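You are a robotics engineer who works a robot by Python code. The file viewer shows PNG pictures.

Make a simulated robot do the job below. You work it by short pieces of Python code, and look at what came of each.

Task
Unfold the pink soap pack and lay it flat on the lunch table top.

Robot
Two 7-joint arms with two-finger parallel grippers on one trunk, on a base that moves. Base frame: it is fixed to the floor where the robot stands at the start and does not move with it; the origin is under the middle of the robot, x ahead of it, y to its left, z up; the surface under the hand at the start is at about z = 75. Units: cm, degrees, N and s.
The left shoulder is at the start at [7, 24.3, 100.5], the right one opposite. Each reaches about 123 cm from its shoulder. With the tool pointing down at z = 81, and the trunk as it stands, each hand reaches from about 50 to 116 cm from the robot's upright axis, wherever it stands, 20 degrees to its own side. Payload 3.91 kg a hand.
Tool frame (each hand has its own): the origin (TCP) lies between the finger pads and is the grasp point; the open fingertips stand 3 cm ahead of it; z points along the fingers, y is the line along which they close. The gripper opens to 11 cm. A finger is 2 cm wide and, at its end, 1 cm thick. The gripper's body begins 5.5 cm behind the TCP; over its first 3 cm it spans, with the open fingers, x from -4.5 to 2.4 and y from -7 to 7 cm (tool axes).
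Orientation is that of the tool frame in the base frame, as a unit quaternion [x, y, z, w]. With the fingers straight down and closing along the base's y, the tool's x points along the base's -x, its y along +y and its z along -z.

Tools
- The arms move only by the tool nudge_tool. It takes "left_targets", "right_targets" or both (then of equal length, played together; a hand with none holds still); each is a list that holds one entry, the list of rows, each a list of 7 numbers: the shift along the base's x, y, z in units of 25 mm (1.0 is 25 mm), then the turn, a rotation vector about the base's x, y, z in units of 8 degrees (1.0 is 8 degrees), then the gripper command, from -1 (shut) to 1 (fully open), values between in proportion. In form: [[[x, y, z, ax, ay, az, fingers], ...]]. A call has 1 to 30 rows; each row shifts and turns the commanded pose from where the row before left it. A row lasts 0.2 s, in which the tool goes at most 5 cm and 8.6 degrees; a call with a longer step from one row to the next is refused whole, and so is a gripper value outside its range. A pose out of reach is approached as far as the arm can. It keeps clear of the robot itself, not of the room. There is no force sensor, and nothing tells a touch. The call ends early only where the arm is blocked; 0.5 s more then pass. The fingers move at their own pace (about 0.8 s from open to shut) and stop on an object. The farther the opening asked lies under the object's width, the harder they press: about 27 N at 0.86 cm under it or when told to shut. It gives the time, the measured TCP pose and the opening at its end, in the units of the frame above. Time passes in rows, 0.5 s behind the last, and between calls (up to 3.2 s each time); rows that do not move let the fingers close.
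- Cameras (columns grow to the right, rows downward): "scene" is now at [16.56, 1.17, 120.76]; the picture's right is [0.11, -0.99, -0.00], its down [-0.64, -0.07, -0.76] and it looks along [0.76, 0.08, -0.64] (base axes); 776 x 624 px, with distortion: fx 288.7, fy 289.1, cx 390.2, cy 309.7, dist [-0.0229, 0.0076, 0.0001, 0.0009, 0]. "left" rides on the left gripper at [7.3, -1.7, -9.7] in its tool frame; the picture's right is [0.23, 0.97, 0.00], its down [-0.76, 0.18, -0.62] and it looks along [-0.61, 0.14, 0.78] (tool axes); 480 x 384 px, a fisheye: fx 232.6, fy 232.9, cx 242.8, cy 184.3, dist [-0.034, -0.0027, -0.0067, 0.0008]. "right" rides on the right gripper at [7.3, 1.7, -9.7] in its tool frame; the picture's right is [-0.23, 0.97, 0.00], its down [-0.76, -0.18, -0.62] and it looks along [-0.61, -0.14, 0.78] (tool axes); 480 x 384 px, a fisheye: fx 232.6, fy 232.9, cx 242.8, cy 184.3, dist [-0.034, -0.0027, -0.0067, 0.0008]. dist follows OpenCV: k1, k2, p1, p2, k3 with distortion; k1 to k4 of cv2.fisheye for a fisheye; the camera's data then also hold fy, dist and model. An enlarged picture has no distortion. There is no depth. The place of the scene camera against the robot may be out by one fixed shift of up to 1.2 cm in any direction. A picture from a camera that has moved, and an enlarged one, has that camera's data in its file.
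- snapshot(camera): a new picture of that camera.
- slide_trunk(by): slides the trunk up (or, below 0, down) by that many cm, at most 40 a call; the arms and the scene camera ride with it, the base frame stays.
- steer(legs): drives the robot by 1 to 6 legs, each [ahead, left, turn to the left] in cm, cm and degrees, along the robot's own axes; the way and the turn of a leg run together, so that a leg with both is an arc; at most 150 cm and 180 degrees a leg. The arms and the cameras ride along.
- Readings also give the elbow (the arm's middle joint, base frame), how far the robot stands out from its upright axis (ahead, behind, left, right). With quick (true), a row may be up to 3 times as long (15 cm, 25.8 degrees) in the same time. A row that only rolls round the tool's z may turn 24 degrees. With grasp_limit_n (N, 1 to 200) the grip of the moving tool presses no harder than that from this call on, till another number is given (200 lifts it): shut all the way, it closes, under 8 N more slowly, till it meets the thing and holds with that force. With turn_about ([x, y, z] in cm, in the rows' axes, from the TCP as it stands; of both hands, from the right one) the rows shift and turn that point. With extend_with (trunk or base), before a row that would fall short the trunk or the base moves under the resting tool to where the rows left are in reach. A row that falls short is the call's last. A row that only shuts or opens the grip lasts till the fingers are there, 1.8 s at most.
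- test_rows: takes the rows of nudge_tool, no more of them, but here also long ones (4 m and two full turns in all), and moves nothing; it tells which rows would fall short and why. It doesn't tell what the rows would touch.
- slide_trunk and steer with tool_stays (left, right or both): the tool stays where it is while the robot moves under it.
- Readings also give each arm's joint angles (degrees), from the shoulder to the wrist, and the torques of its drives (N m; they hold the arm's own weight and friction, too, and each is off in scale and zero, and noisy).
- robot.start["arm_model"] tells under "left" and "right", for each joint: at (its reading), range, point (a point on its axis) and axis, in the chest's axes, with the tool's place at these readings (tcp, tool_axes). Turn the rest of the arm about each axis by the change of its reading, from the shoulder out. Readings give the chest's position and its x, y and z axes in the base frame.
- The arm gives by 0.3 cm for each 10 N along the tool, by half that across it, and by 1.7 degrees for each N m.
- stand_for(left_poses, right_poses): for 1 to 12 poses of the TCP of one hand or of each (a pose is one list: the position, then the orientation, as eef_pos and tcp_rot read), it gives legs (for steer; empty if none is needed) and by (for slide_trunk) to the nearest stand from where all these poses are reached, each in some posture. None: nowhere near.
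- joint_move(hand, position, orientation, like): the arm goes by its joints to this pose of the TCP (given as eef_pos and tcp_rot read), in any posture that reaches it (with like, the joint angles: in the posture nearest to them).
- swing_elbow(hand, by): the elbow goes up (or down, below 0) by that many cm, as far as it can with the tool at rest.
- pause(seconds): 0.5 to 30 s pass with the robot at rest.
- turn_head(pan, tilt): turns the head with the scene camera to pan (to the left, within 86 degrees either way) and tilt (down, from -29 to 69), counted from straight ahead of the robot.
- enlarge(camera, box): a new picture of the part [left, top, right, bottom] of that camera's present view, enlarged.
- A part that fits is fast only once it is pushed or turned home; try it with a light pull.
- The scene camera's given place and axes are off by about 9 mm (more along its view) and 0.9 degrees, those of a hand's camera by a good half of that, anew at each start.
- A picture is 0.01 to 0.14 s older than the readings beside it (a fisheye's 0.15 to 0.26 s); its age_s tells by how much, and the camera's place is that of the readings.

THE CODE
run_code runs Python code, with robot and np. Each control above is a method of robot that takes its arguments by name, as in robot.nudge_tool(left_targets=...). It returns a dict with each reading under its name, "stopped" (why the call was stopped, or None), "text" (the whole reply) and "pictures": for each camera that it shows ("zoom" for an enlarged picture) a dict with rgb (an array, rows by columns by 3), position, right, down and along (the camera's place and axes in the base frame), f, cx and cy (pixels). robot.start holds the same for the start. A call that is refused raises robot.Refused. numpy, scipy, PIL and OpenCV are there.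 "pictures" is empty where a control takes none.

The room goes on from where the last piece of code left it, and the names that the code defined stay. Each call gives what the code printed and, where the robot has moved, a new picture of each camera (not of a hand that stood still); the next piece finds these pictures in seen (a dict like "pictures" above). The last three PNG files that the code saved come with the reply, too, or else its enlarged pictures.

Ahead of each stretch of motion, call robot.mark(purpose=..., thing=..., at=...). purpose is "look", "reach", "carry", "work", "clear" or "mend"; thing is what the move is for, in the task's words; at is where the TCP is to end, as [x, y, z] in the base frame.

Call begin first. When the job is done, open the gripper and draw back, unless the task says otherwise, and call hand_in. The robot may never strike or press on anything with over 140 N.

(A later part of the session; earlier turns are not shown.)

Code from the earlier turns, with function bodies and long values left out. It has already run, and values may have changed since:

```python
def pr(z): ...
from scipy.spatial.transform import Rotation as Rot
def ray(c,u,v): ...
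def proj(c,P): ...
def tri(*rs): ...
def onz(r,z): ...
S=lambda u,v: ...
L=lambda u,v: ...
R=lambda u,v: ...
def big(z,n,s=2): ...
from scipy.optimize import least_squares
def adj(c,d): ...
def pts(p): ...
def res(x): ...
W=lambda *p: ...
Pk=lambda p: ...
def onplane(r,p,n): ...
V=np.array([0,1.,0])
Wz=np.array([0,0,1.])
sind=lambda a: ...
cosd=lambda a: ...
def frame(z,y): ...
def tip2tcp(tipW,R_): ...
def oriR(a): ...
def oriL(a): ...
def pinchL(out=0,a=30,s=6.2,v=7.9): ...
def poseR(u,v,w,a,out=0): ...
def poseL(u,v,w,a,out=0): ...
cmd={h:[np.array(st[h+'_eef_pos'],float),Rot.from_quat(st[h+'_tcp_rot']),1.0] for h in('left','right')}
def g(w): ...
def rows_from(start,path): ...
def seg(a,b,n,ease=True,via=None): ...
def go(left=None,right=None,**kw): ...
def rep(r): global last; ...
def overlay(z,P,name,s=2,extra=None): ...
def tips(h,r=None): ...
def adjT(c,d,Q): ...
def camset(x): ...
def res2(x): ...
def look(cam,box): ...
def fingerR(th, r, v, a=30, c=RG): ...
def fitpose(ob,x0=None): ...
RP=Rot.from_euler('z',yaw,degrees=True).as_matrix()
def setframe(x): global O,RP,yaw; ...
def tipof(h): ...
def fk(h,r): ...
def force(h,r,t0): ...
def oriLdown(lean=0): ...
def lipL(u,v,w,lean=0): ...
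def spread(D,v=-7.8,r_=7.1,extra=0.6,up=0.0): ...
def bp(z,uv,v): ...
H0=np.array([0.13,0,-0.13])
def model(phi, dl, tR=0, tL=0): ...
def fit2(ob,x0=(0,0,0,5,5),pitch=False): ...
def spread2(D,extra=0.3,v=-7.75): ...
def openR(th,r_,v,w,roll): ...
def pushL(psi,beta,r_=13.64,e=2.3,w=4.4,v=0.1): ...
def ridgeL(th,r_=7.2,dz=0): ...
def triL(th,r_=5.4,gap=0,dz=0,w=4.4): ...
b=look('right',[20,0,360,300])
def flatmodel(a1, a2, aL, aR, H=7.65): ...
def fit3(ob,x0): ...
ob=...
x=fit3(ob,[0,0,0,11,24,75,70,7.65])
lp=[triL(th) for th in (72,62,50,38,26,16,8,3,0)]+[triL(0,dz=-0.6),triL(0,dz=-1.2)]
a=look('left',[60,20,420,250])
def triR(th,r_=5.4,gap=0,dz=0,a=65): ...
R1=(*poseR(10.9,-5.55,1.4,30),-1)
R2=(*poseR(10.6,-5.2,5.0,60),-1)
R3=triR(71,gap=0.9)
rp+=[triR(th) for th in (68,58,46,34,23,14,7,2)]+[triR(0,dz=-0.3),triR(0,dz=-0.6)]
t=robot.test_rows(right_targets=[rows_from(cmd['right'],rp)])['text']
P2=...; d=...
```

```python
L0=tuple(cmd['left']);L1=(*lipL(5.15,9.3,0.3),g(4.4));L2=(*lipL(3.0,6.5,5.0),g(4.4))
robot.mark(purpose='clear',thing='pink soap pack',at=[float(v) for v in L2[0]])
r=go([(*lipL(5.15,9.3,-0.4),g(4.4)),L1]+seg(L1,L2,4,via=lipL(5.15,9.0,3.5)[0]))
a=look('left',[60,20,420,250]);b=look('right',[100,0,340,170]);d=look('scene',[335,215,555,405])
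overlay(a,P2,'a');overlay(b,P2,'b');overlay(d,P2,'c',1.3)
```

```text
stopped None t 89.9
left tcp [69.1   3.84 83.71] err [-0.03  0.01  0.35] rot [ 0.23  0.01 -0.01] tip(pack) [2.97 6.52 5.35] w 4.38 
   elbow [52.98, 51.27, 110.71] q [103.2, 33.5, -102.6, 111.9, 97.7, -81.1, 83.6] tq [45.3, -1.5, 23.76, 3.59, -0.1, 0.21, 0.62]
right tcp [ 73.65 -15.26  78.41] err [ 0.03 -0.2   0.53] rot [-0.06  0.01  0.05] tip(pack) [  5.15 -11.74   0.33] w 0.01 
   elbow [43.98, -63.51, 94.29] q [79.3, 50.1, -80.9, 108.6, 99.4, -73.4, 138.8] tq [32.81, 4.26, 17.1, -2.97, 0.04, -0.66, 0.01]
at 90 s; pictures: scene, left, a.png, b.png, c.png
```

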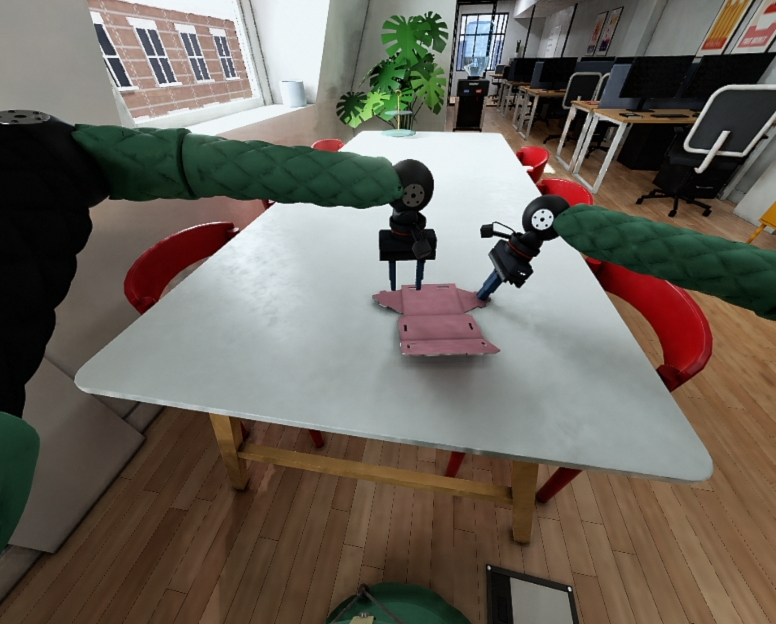

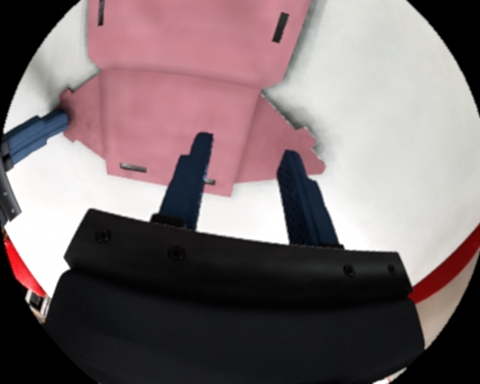

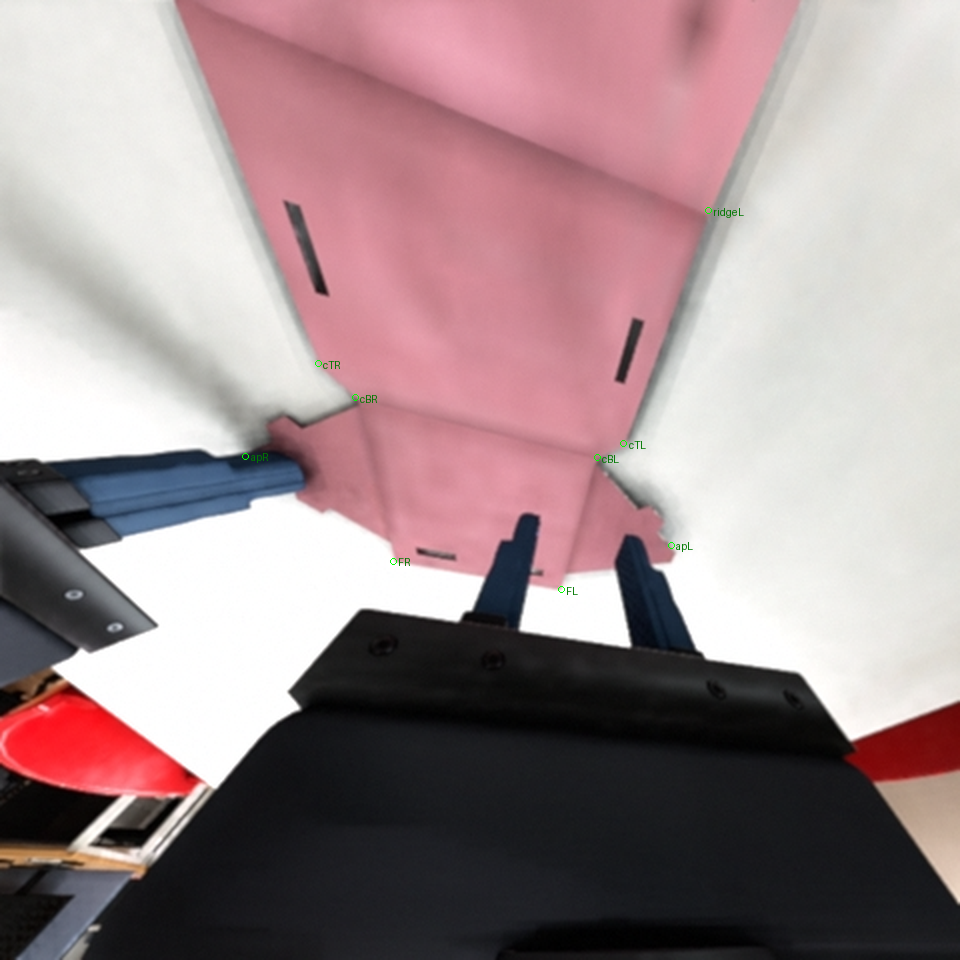

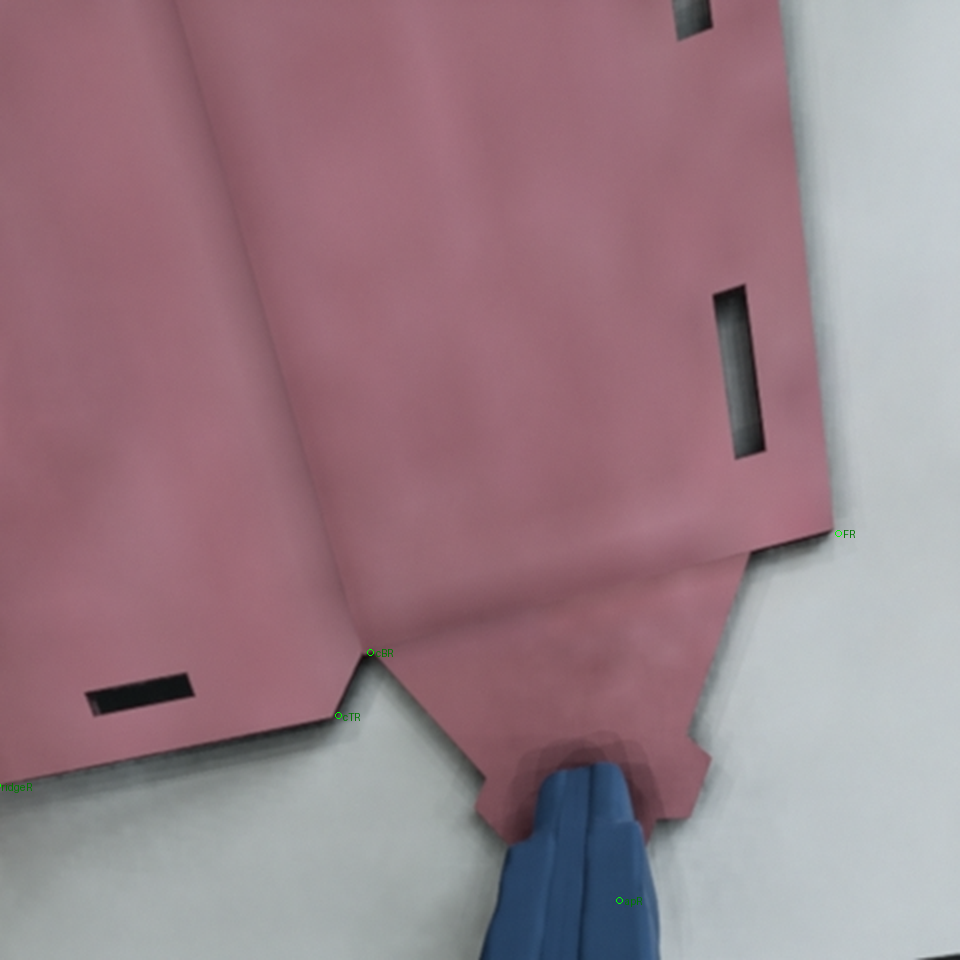

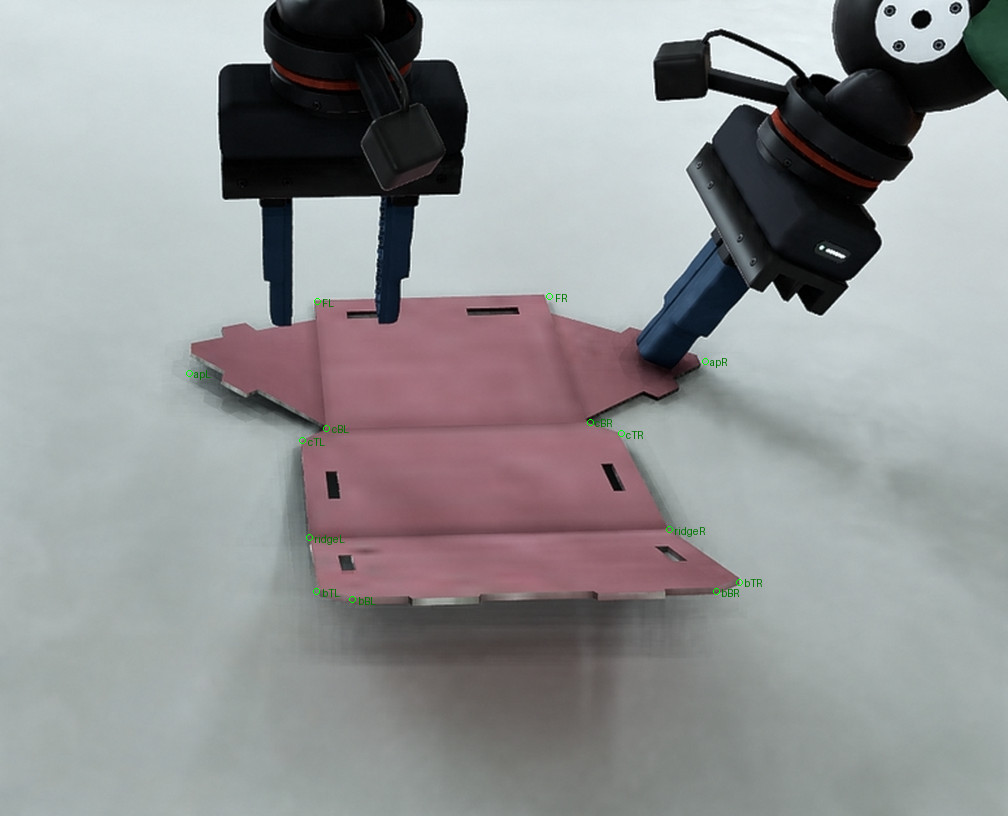

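```python
z1=look('scene',[368,280,418,320]);overlay(z1,{k:W(v) for k,v in flatmodel(10.6,21.5,12,0).items()},'a',1.3)
for aa in (0,5,10,12,15,19):
    p_=W(flatmodel(10.6,21.5,aa,0)['apL']);print(aa,(proj(d,p_)[0]+.5)*1.3-.5,(proj(a,p_)[0]+.5)*2-.5)
big(look('left',[255,100,345,190]),'b')
```

```text
0 [189.05 373.03] [671.45 545.22]
5 [189.07 363.79] [673.43 549.76]
10 [190.13 354.49] [674.79 554.35]
12 [190.85 350.78] [675.14 556.2 ]
15 [192.25 345.22] [675.46 558.96]
19 [194.7  337.86] [675.45 562.63]
at 90 s; pictures: a.png, b.png
```

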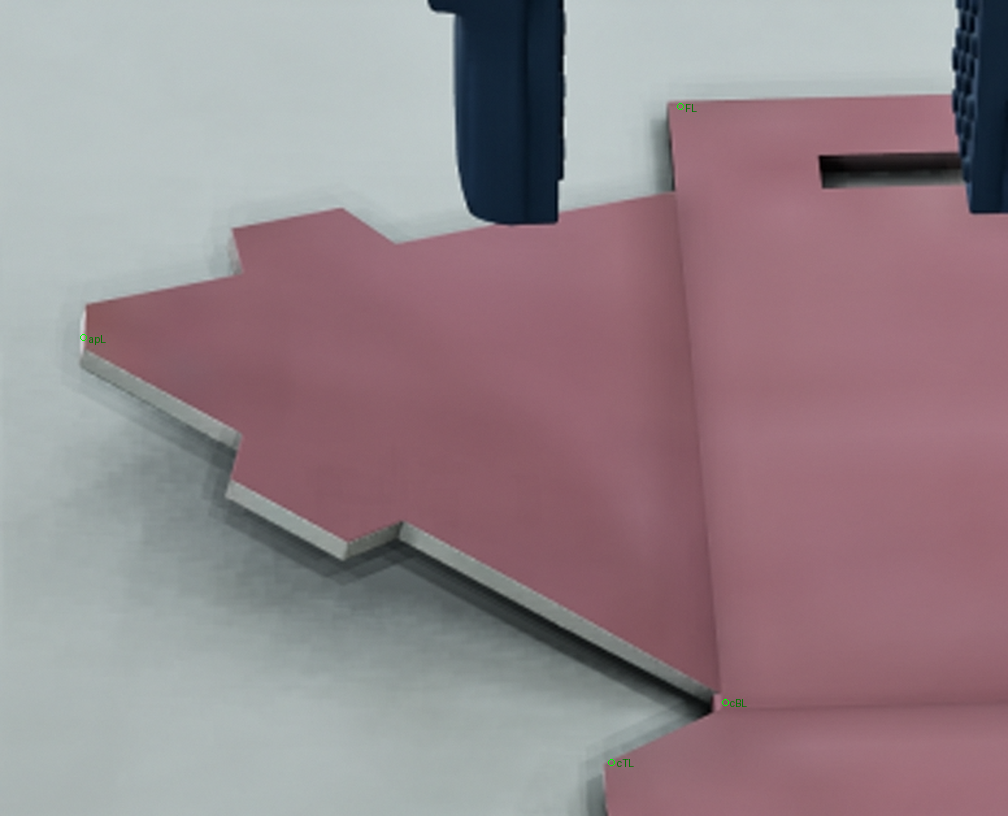

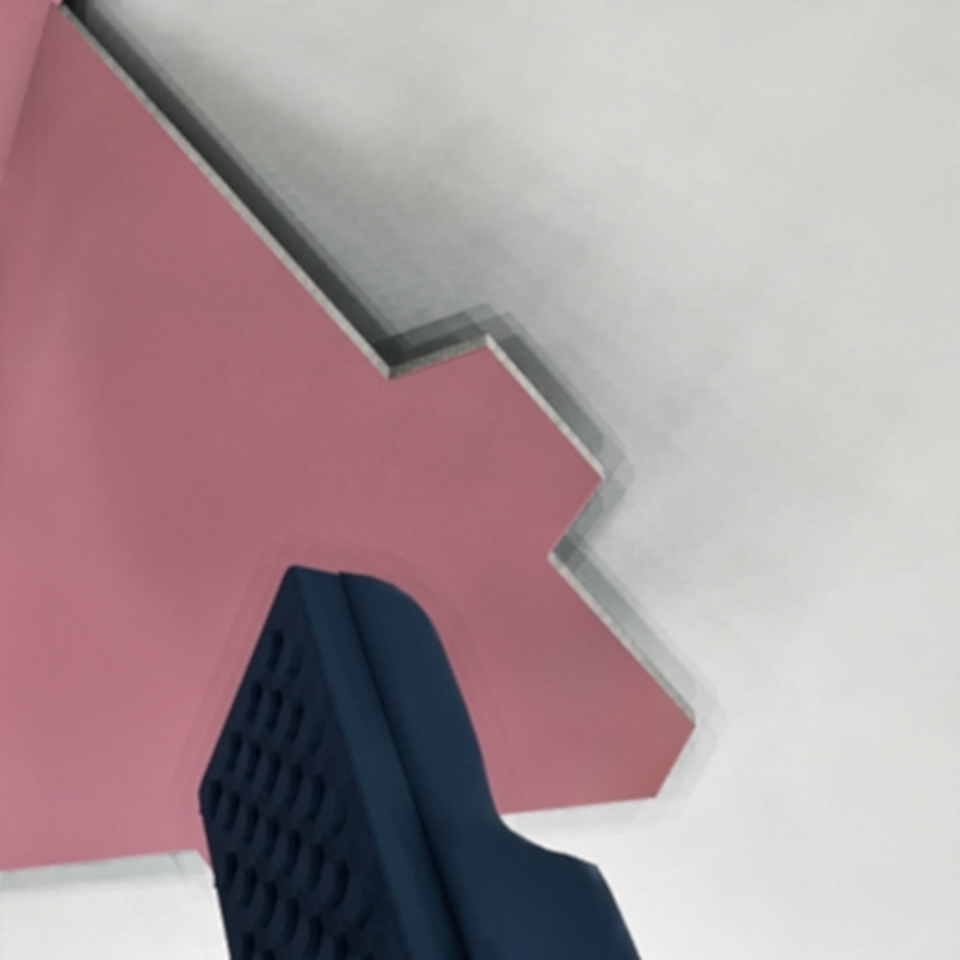

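```python
R0=tuple(cmd['right']);R1=(*poseR(5.15,-11.53,0.9,65),-1);R2=(*poseR(1.5,-14,5.0,55),-1)
robot.mark(purpose='clear',thing='pink soap pack',at=[float(v) for v in R2[0]])
r=go(right=[(*poseR(5.15,-11.53,0.3,65),-1),R1]+seg(R1,R2,4,via=poseR(5.0,-12,4.0,62)[0]))
a=look('left',[40,0,420,250]);b=look('right',[40,0,400,230]);d=look('scene',[355,255,525,385])
P2={k:W(v) for k,v in flatmodel(10.6,21.5,12.5,12.5).items()}
overlay(a,P2,'a');overlay(b,P2,'b');overlay(d,P2,'c',1.5)
```

```text
stopped None t 91.6
left tcp [69.07  3.83 83.69] err [-0.06 -0.    0.33] rot [ 0.22  0.13 -0.01] tip(pack) [2.93 6.52 5.33] w 4.38 
   elbow [52.88, 50.92, 111.03] q [104.0, 33.5, -103.2, 112.0, 98.3, -80.7, 83.5] tq [45.81, -0.47, 21.68, 3.11, 0.01, 0.28, 0.62]
right tcp [ 70.23 -18.52  82.98] err [-0.12 -0.12  0.16] rot [-0.12 -0.25 -0.03] tip(pack) [  1.38 -14.11   5.16] w 0.01 
   elbow [38.88, -67.6, 94.85] q [78.3, 57.1, -76.4, 112.9, 109.0, -70.1, 134.7] tq [35.0, 4.4, 23.09, -2.04, 0.99, -0.15, 0.08]
at 92 s; pictures: scene, right, a.png, b.png, c.png
```

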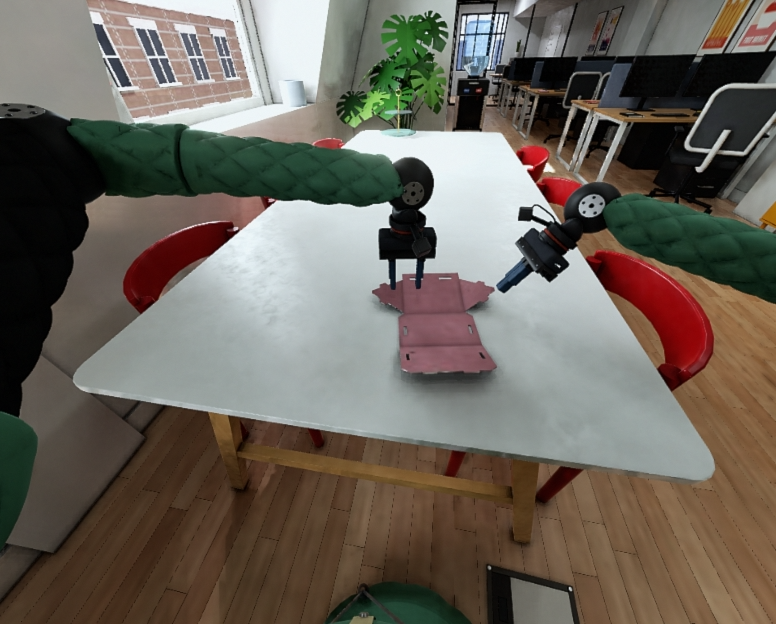

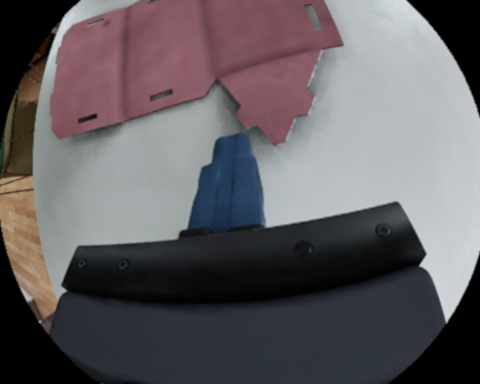

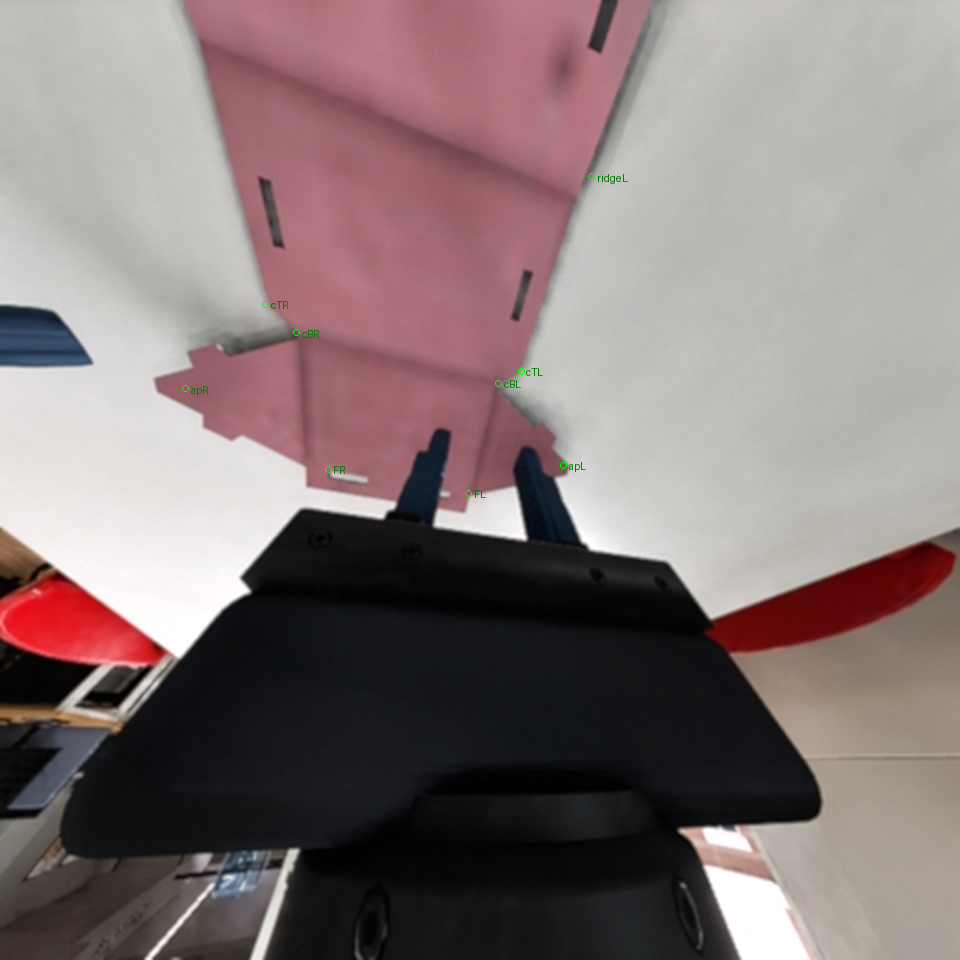

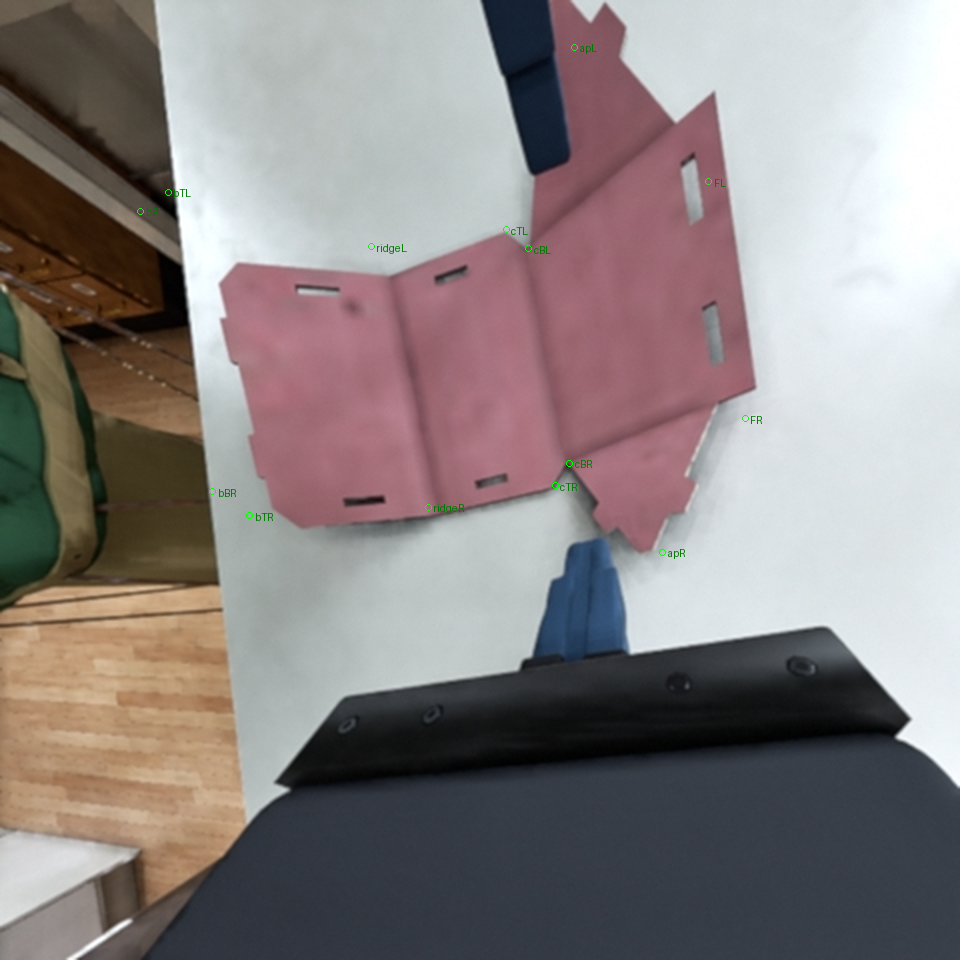

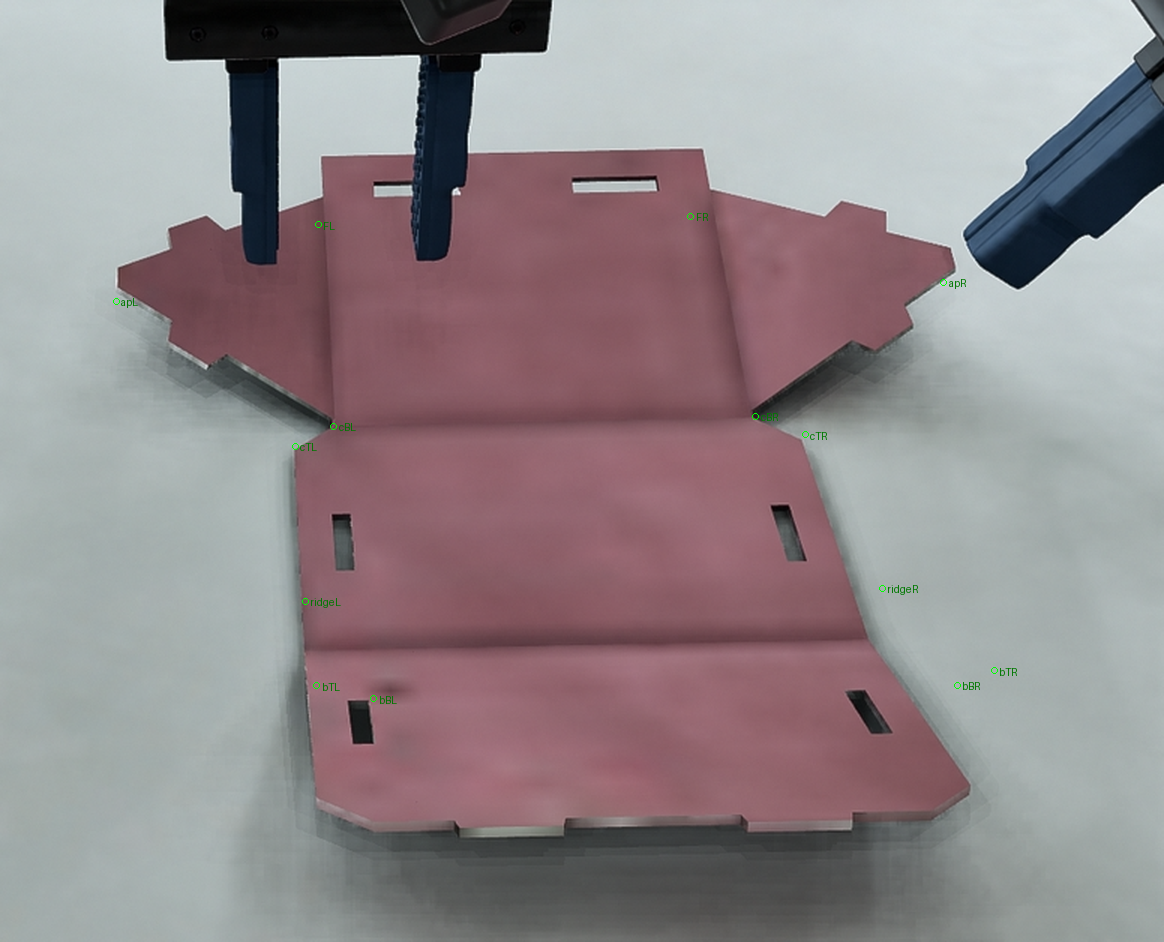

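```python
def freemodel(a1,a2,aL,aR,H=7.7,pitch=None):
    P=flatmodel(a1,a2,aL,aR,H);Ry=Rot.from_rotvec([0,-np.radians(a1 if pitch is None else pitch),0])
    return {k:Ry.apply(p-H0)+H0 for k,p in P.items()}
def fit4(ob,x0):
    x0=np.array(x0,float)
    def rr(x):
        P=freemodel(*x[3:7]);Rz=Rot.from_euler('z',x[2],degrees=True);r=[]
        for c,s,n,u,v in ob: r+=list(((proj(c,W(Rz.apply(P[n])+[x[0],x[1],0]))[0]+.5)*s-.5-[u,v])/4)
        return np.r_[r,(x-x0)/100]
    f=least_squares(rr,x0,loss='soft_l1');print('res',np.round(f.fun[:-7]*4));return f.x
ob=[(d,1.5,'FL',321,157),(d,1.5,'FR',703,150),(d,1.5,'cBL',333,426),(d,1.5,'cBR',754,417),(d,1.5,'ridgeL',306,650),(d,1.5,'ridgeR',868,638),(d,1.5,'bTL',317,799),(d,1.5,'bBL',371,822),(d,1.5,'bTR',969,785),(d,1.5,'bBR',933,810),(d,1.5,'apL',118,277),(d,1.5,'apR',953,258),
(b,2,'FL',714,92),(b,2,'FR',755,387),(b,2,'ridgeL',391,276),(b,2,'bTL',238,263),(b,2,'bBL',220,284),(b,2,'bTR',304,527),(b,2,'apR',647,551),(b,2,'cBR',566,463),
(a,2,'apR',155,386),(a,2,'FR',307,486),(a,2,'FL',465,511),(a,2,'apL',566,471),(a,2,'ridgeL',577,195),(a,2,'ridgeR',201,41)]
x=fit4(ob,[0,0,0,16,21,12,12]);print(x)
print({k:v for k,v in freemodel(*x[3:7]).items() if k[-1]=='R'})
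```

```text
res [ -2.   3.   1.   2.  -1.  -0.  -0.  -0.  -4.  -3.   1.  -2.  -4.  -2.
  -3.  -2.   2.  -1.   1.  -1.  -6.  -1.   5.   0.   2.   0.   4.  -2.
   3.   0.   4.   3.   5.   2.   1.   1.   4.   0.   3.  -0.  -2.  -2.
   0.   1.   4.   1.   8.  -1.   3.  -6.  -7. -10.]
[ 0.02  0.06 -0.18 16.24 21.25 14.89 14.8 ]
{'FR': array([11.22, -7.05,  3.24]), 'cBR': array([ 0.13, -7.05,  0.  ]), 'cTR': array([-1.12, -8.38,  0.  ]), 'ridgeR': array([-9.79, -8.38,  0.  ]), 'bTR': array([-17.76,  -8.38,   3.11]), 'bBR': array([-18.83,  -7.05,   3.53]), 'apR': array([  4.33, -14.36,   3.27])}
at 92 s; pictures: none, as the robot has not moved
```

```python
def vertL(u,v,w,roll=90):
    Rz=Rot.from_rotvec([0,0,-np.radians(roll)]);Q=frame(-Wz,Rz.apply(V))
    return tip2tcp(W(u,v,w),Q),Q
print(RP.T@vertL(0,0,0)[1].apply([1,0,0]))
L0=tuple(cmd['left']);L1=(*vertL(4.5,0,3.2,45),-1);L2=(*vertL(4.5,0,0.3,75),-1);L3=(*vertL(4.5,0,-0.6,75),-1)
lp=seg(L0,L1,6,ease=False)+seg(L1,L2,4,ease=False)+seg(L2,L3,2)
R0=tuple(cmd['right']);R1=(*poseR(-10.8,-11.3,0.75,30),-1)
rp=seg(R0,R1,12,via=poseR(-9,-15,4.5,40)[0])
R2=(*poseR(-10.6,-7.7,0.62,30),-1);R3=(*poseR(-9.55,-7.65,0.62,30),-1)
rp+=seg(R1,R2,4)+seg(R2,R3,2)
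print(np.abs(np.array(rows_from(cmd['left'],lp))).max(0),np.abs(np.array(rows_from(cmd['right'],rp))).max(0))
t=robot.test_rows(left_targets=[rows_from(cmd['left'],lp+[lp[-1]]*6)],right_targets=[rows_from(cmd['right'],rp)])['text'];print(t)
if 'every row' in t:
    robot.mark(purpose='work',thing='pink soap pack',at=[float(v) for v in R3[0]])
    r=go(lp,rp)
    P2={k:W(v) for k,v in flatmodel(14,21.3,15,15).items()}
    b=look('right',[90,10,400,250]);d=look('scene',[355,255,555,405])
    overlay(b,P2,'b');overlay(d,P2,'c',1.4)
```

```text
[-0.  1.  0.]
[0.15 0.42 0.29 0.   0.   0.94 1.  ] [0.61 0.43 0.25 0.32 0.04 0.   1.  ]
every row is in reach
stopped None t 95.4
left tcp [71.42 -2.3  78.3 ] err [0.01 0.13 0.54] rot [-0.03  0.16 -0.24] tip(pack) [ 4.52  0.13 -0.06] w 0.02 
   elbow [56.3, 45.34, 106.15] q [97.2, 26.8, -101.7, 105.8, 93.6, -80.0, 9.8] tq [43.56, 0.73, 20.14, 4.78, -0.09, 0.44, 0.66]
right tcp [ 58.64 -14.5   77.7 ] err [-0.08 -0.18  0.22] rot [-0.12  0.09 -0.21] tip(pack) [-9.64 -7.82  0.84] w 0.01 
   elbow [31.22, -71.64, 89.37] q [62.3, 64.3, -73.6, 124.9, 121.9, -46.6, 122.4] tq [28.12, 13.01, 21.5, 1.43, 1.07, 0.02, 0.03]
at 95 s; pictures: scene, right, left, b.png, c.png
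```

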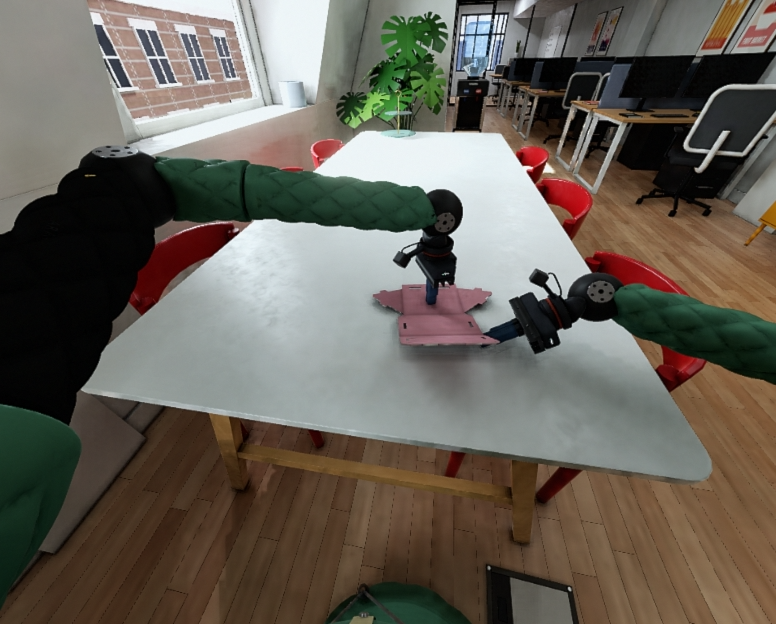

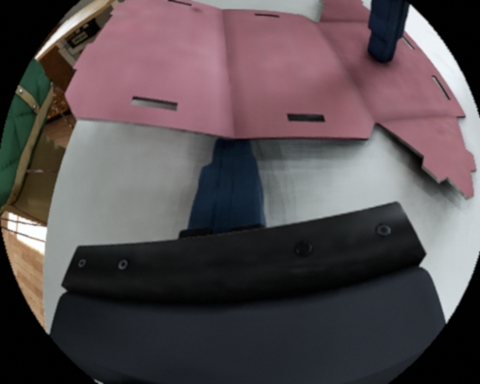

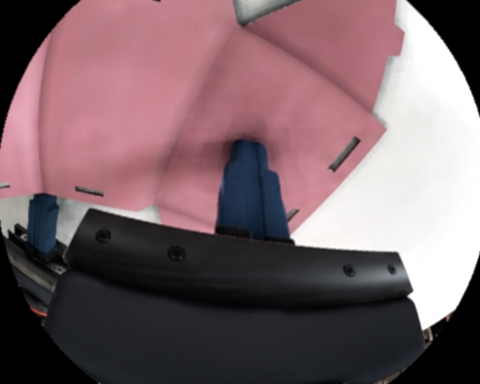

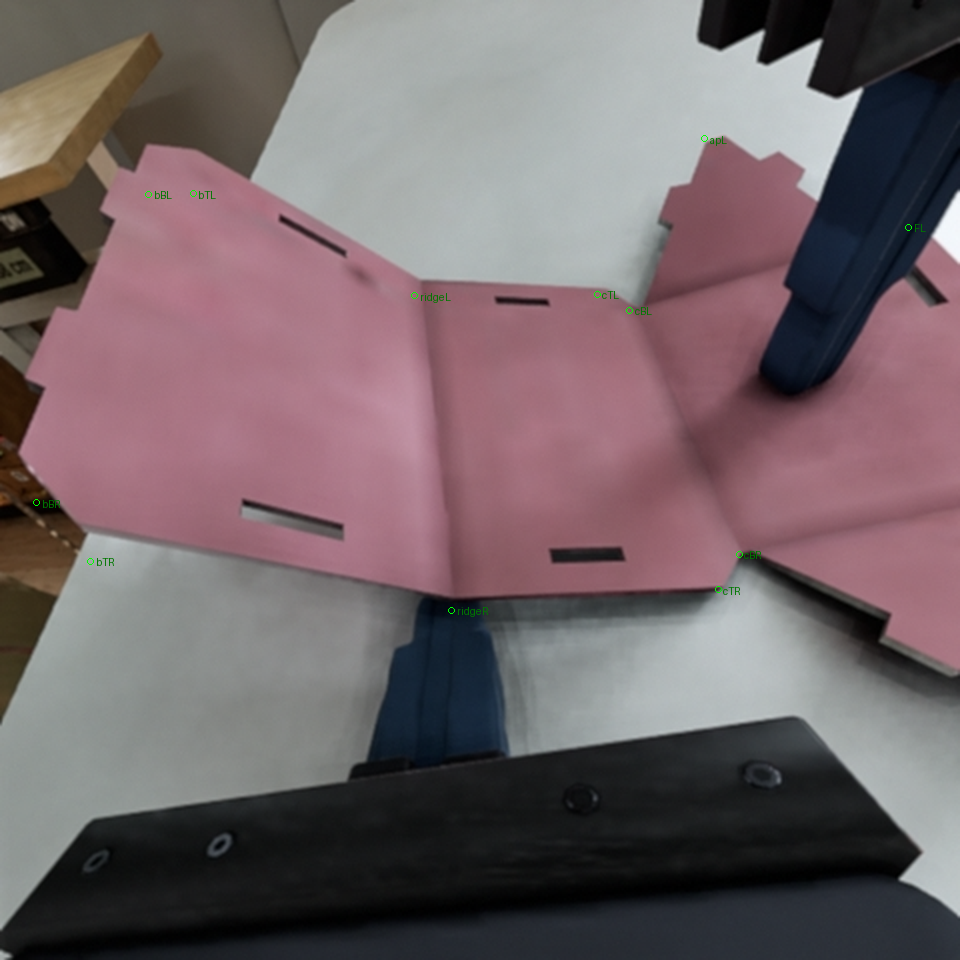

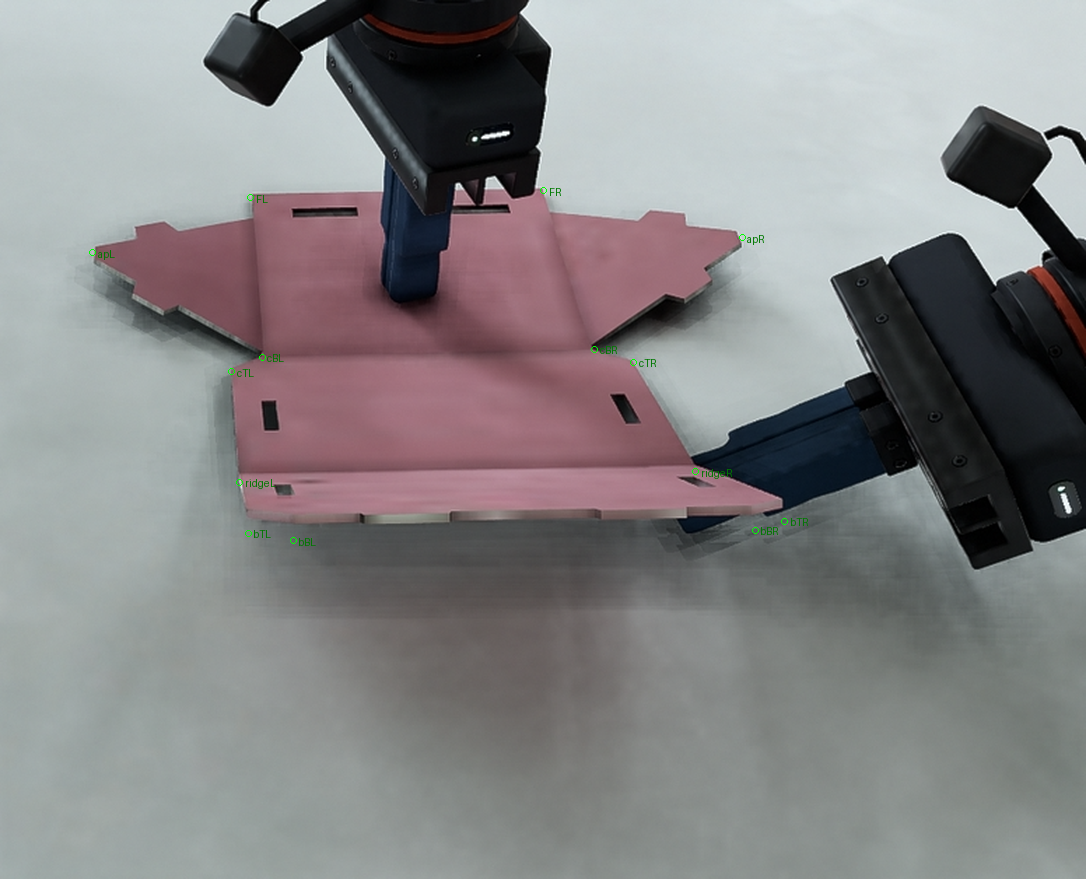

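```python
R4=(*poseR(-9.55,-7.25,0.42,30),-1)
L0=tuple(cmd['left']);L1=(*vertL(4.5,0,0.8,75),-1);L2=(*vertL(-8.2,-4.3,7.4,90),1)
lp=[L0,(*vertL(4.5,0,0.1,75),-1),L1]+seg(L1,L2,8,via=vertL(3,-1,9.5)[0])
for u_,z_ in ((-8.35,6.3),(-8.7,5.2),(-9.05,4.1),(-9.3,3.1),(-9.5,2.3),(-9.55,1.7),(-9.55,1.25)): lp.append((*vertL(u_,-4.3,z_),1))
for p_ in lp: print(Pk(p_[0]+3*p_[1].apply([0,0,1])),round((p_[2]+1)*5.5,1))
t=robot.test_rows(left_targets=[rows_from(cmd['left'],lp)])['text'];print(t)
if 'every row' in t:
    robot.mark(purpose='work',thing='pink soap pack',at=[float(v) for v in lp[-1][0]])
    r=go(lp,[R4])
    b=look('right',[60,10,420,250]);d=look('scene',[355,255,555,405]);a=look('left',[20,0,460,260])
    big(a,'a');big(b,'b');big(d,'c',1.4)
```

```text
[ 4.5  0.  -0.6] 0.0
[4.5 0.  0.1] 0.0
[4.5 0.  0.8] 0.0
[ 4.18 -0.18  2.19] 0.9
[ 3.49 -0.5   3.89] 2.2
[ 2.3  -0.97  5.52] 3.8
[ 0.57 -1.57  6.8 ] 5.5
[-1.62 -2.29  7.56] 7.2
[-4.05 -3.05  7.81] 8.8
[-6.39 -3.76  7.68] 10.1
[-8.2 -4.3  7.4] 11.0
[-8.35 -4.3   6.3 ] 11.0
[-8.7 -4.3  5.2] 11.0
[-9.05 -4.3   4.1 ] 11.0
[-9.3 -4.3  3.1] 11.0
[-9.5 -4.3  2.3] 11.0
[-9.55 -4.3   1.7 ] 11.0
[-9.55 -4.3   1.25] 11.0
every row is in reach
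stopped None t 99.5
left tcp [58.05 -8.2  80.14] err [0.06 0.22 0.53] rot [ 0.01 -0.16  0.05] tip(pack) [-9.46 -4.09  1.78] w 11.01 
   elbow [57.55, 41.28, 107.94] q [99.1, 22.3, -100.1, 118.7, 93.7, -80.1, 12.4] tq [43.16, -0.48, 21.29, 7.32, -0.33, 0.43, 0.57]
right tcp [ 58.65 -13.92  77.39] err [-0.02  0.    0.11] rot [-0.19  0.02 -0.25] tip(pack) [-9.56 -7.25  0.52] w 0.01 
   elbow [31.41, -71.25, 89.07] q [63.1, 64.0, -74.3, 125.1, 121.5, -46.1, 123.0] tq [27.54, 11.68, 22.11, 1.74, 1.41, 0.26, -0.07]
at 99 s; pictures: scene, right, left, a.png, b.png, c.png
```

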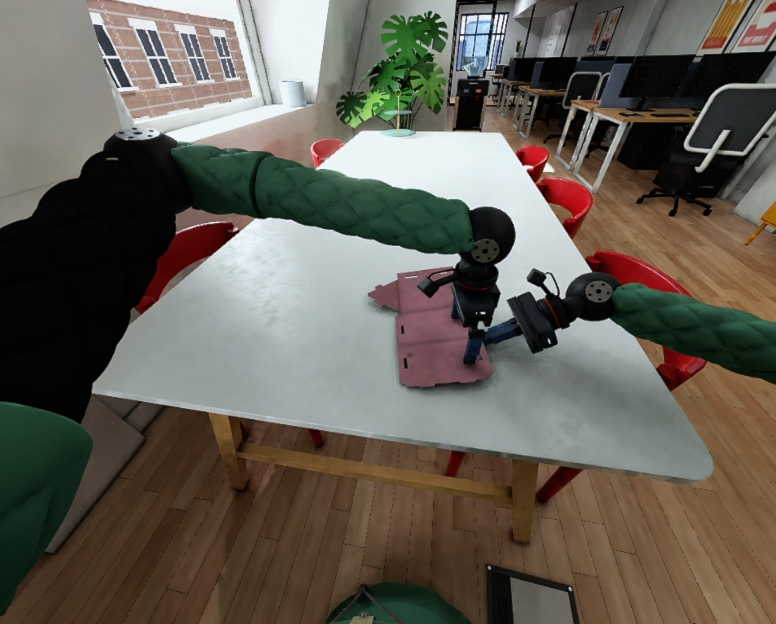

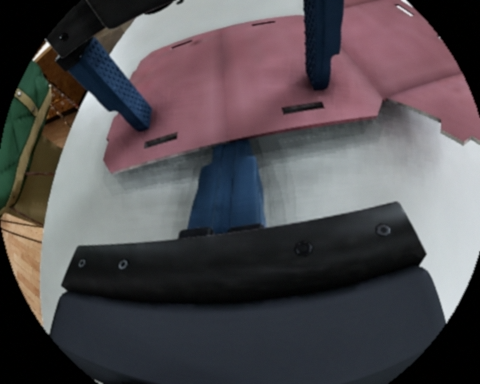

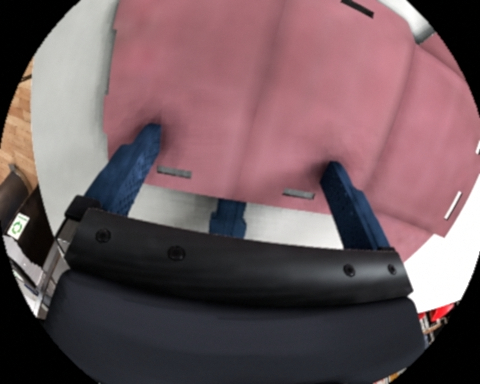

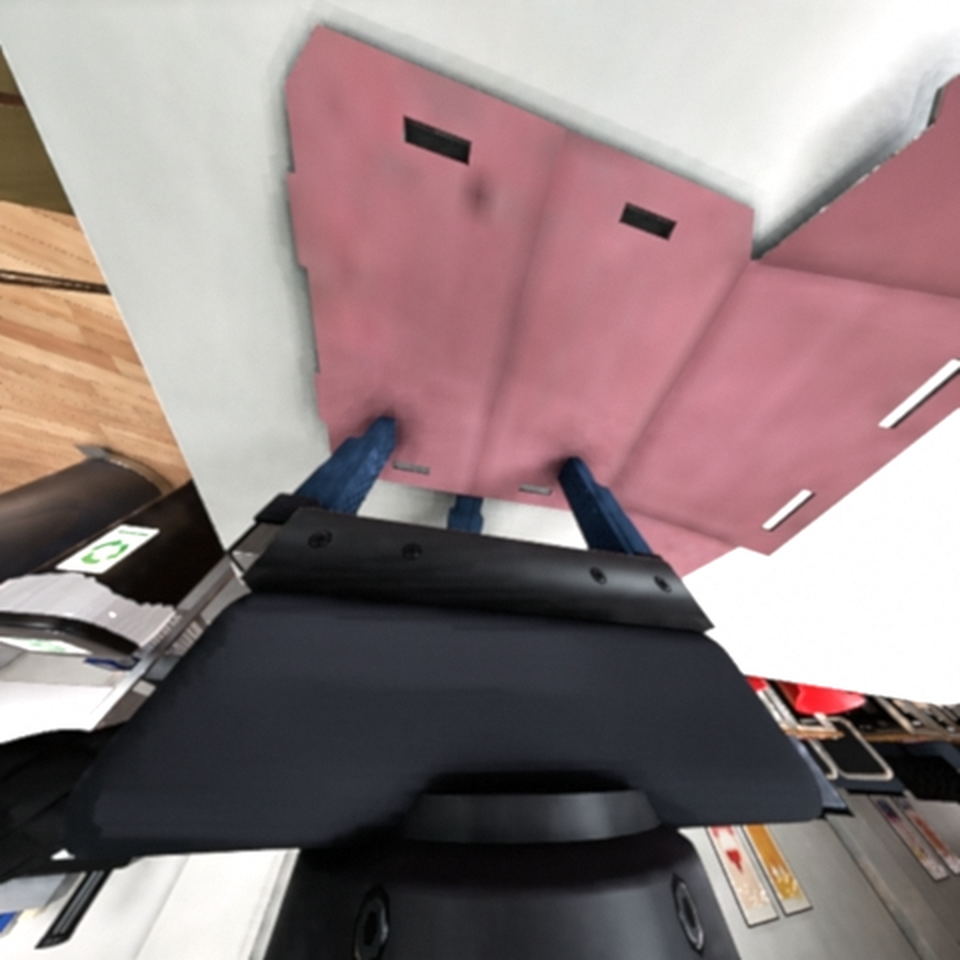

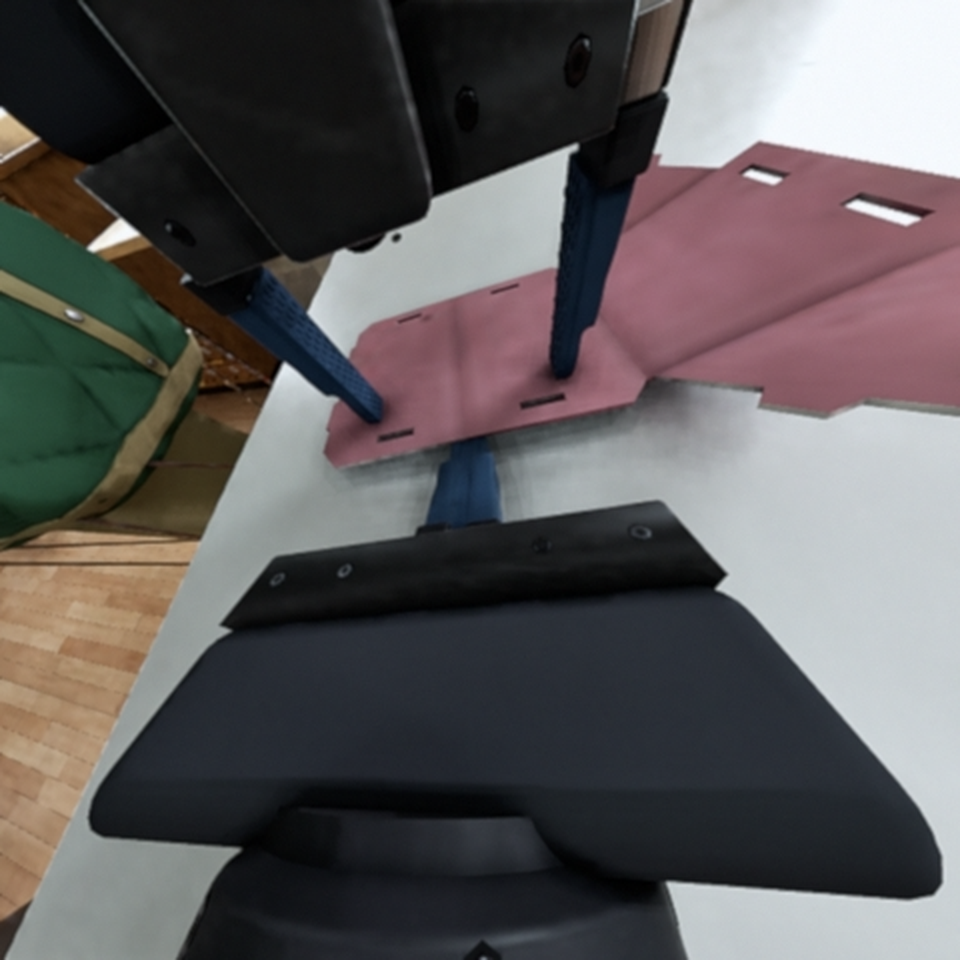

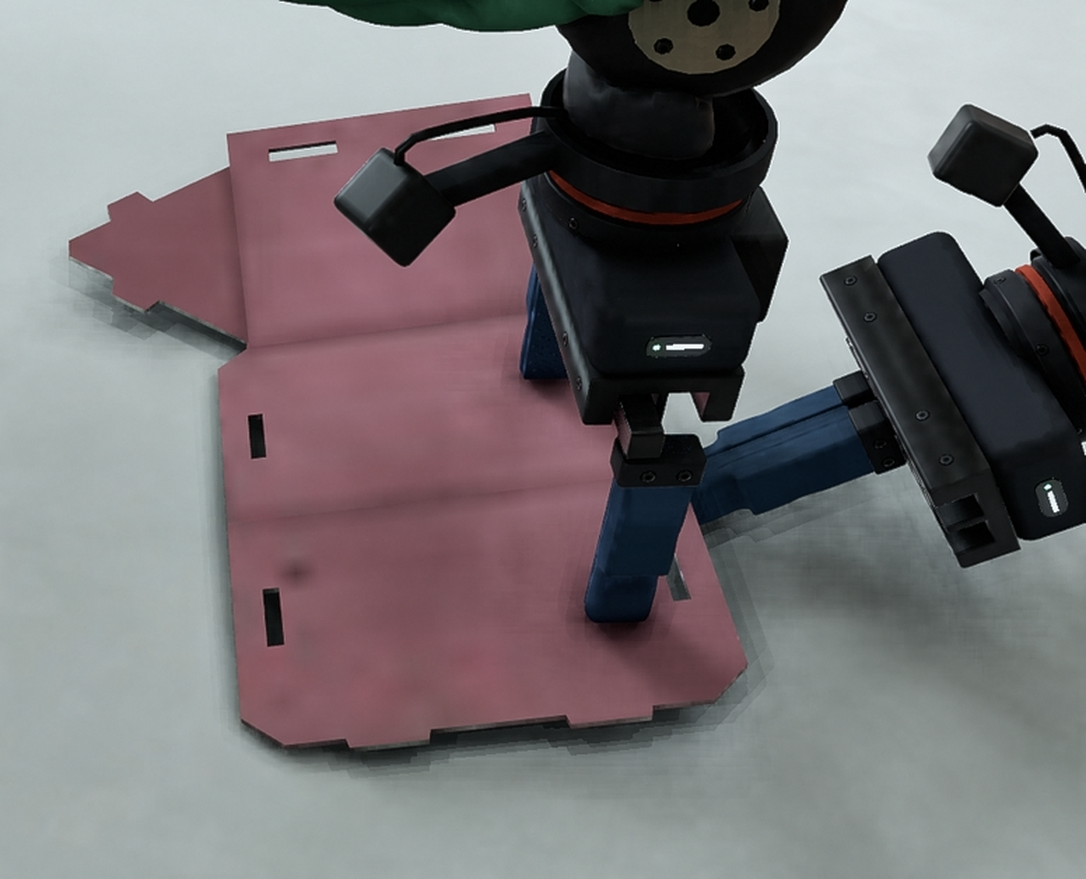

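```python
def fit5(ob,x0,prior=100):
    x0=np.array(x0,float)
    def pts5(x):
        P=flatmodel(*x[6:10],7.7);Q=Rot.from_rotvec(np.radians(x[3:6]));return {k:Q.apply(p)+x[:3] for k,p in P.items()}
    def rr(x):
        P=pts5(x);r=[]
        for c,s,n,u,v in ob: r+=list(((proj(c,W(P[n]))[0]+.5)*s-.5-[u,v])/4)
        return np.r_[r,(x-x0)/prior]
    f=least_squares(rr,x0,loss='soft_l1');print('res',np.round(f.fun[:-10]*4));print('pos',f.x[:3],'rot',f.x[3:6],'foot,ridge,L,R',f.x[6:]);return f.x,pts5(f.x)
ob=[(d,1.4,'FL',227,134),(d,1.4,'FR',529,94),(d,1.4,'cBL',246,347),(d,1.4,'cTL',219,369),(d,1.4,'ridgeL',229,521),(d,1.4,'bTL',241,719),(d,1.4,'bBL',283,746),(d,1.4,'bTR',747,664),(d,1.4,'bBR',715,701),(d,1.4,'apL',69,249),
(a,2,'bTL',319,26),(a,2,'bBL',287,78),(a,2,'ridgeL',566,129),(a,2,'cTL',754,210),(a,2,'cBL',752,260),(a,2,'ridgeR',473,496),(a,2,'FR',768,555),
(b,2,'bTR',337,466),(b,2,'bBR',324,452),(b,2,'cTR',636,399),(b,2,'cBR',647,378),(b,2,'FL',760,142),(b,2,'ridgeR',462,439),(b,2,'bTL',377,322)]
x,P5=fit5(ob,[0,0,1,-8,-15,0,16,-5,15,15]);print(P5)
```

```text
res [ 1. -1.  6. -4.  3. -1. -0.  1. -3.  3. -4. -0. -5. -2.  0. -0.  0. -3.
 -2. -0. -3.  0. -1.  5. -1. -1.  0. -1. -0.  0. -1. -1. -2.  2.  0.  1.
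  3.  2. -2.  1.  1. -1. -3.  2.  8. -3. -3.  3.]
pos [0.23 0.59 1.06] rot [ -7.47 -17.87   1.48] foot,ridge,L,R [17.94 -1.35 13.71 15.  ]
{'FL': array([11.34,  8.11,  3.7 ]), 'cBL': array([0.35, 7.58, 0.18]), 'cTL': array([-0.9 ,  8.9 ,  0.01]), 'ridgeL': array([-9.57,  8.85,  0.02]), 'bTL': array([-18.17,   8.78,  -0.18]), 'bBL': array([-19.32,   7.45,  -0.03]), 'apL': array([ 4.46, 15.32,  2.44]), 'FR': array([11.41, -5.87,  5.56]), 'cBR': array([ 0.43, -6.39,  2.04]), 'cTR': array([-0.82, -7.72,  2.22]), 'ridgeR': array([-9.49, -7.76,  2.23]), 'bTR': array([-18.09,  -7.83,   2.03]), 'bBR': array([-19.24,  -6.52,   1.83]), 'apR': array([  4.55, -13.16,   6.39])}
at 99 s; pictures: none, as the robot has not moved
```

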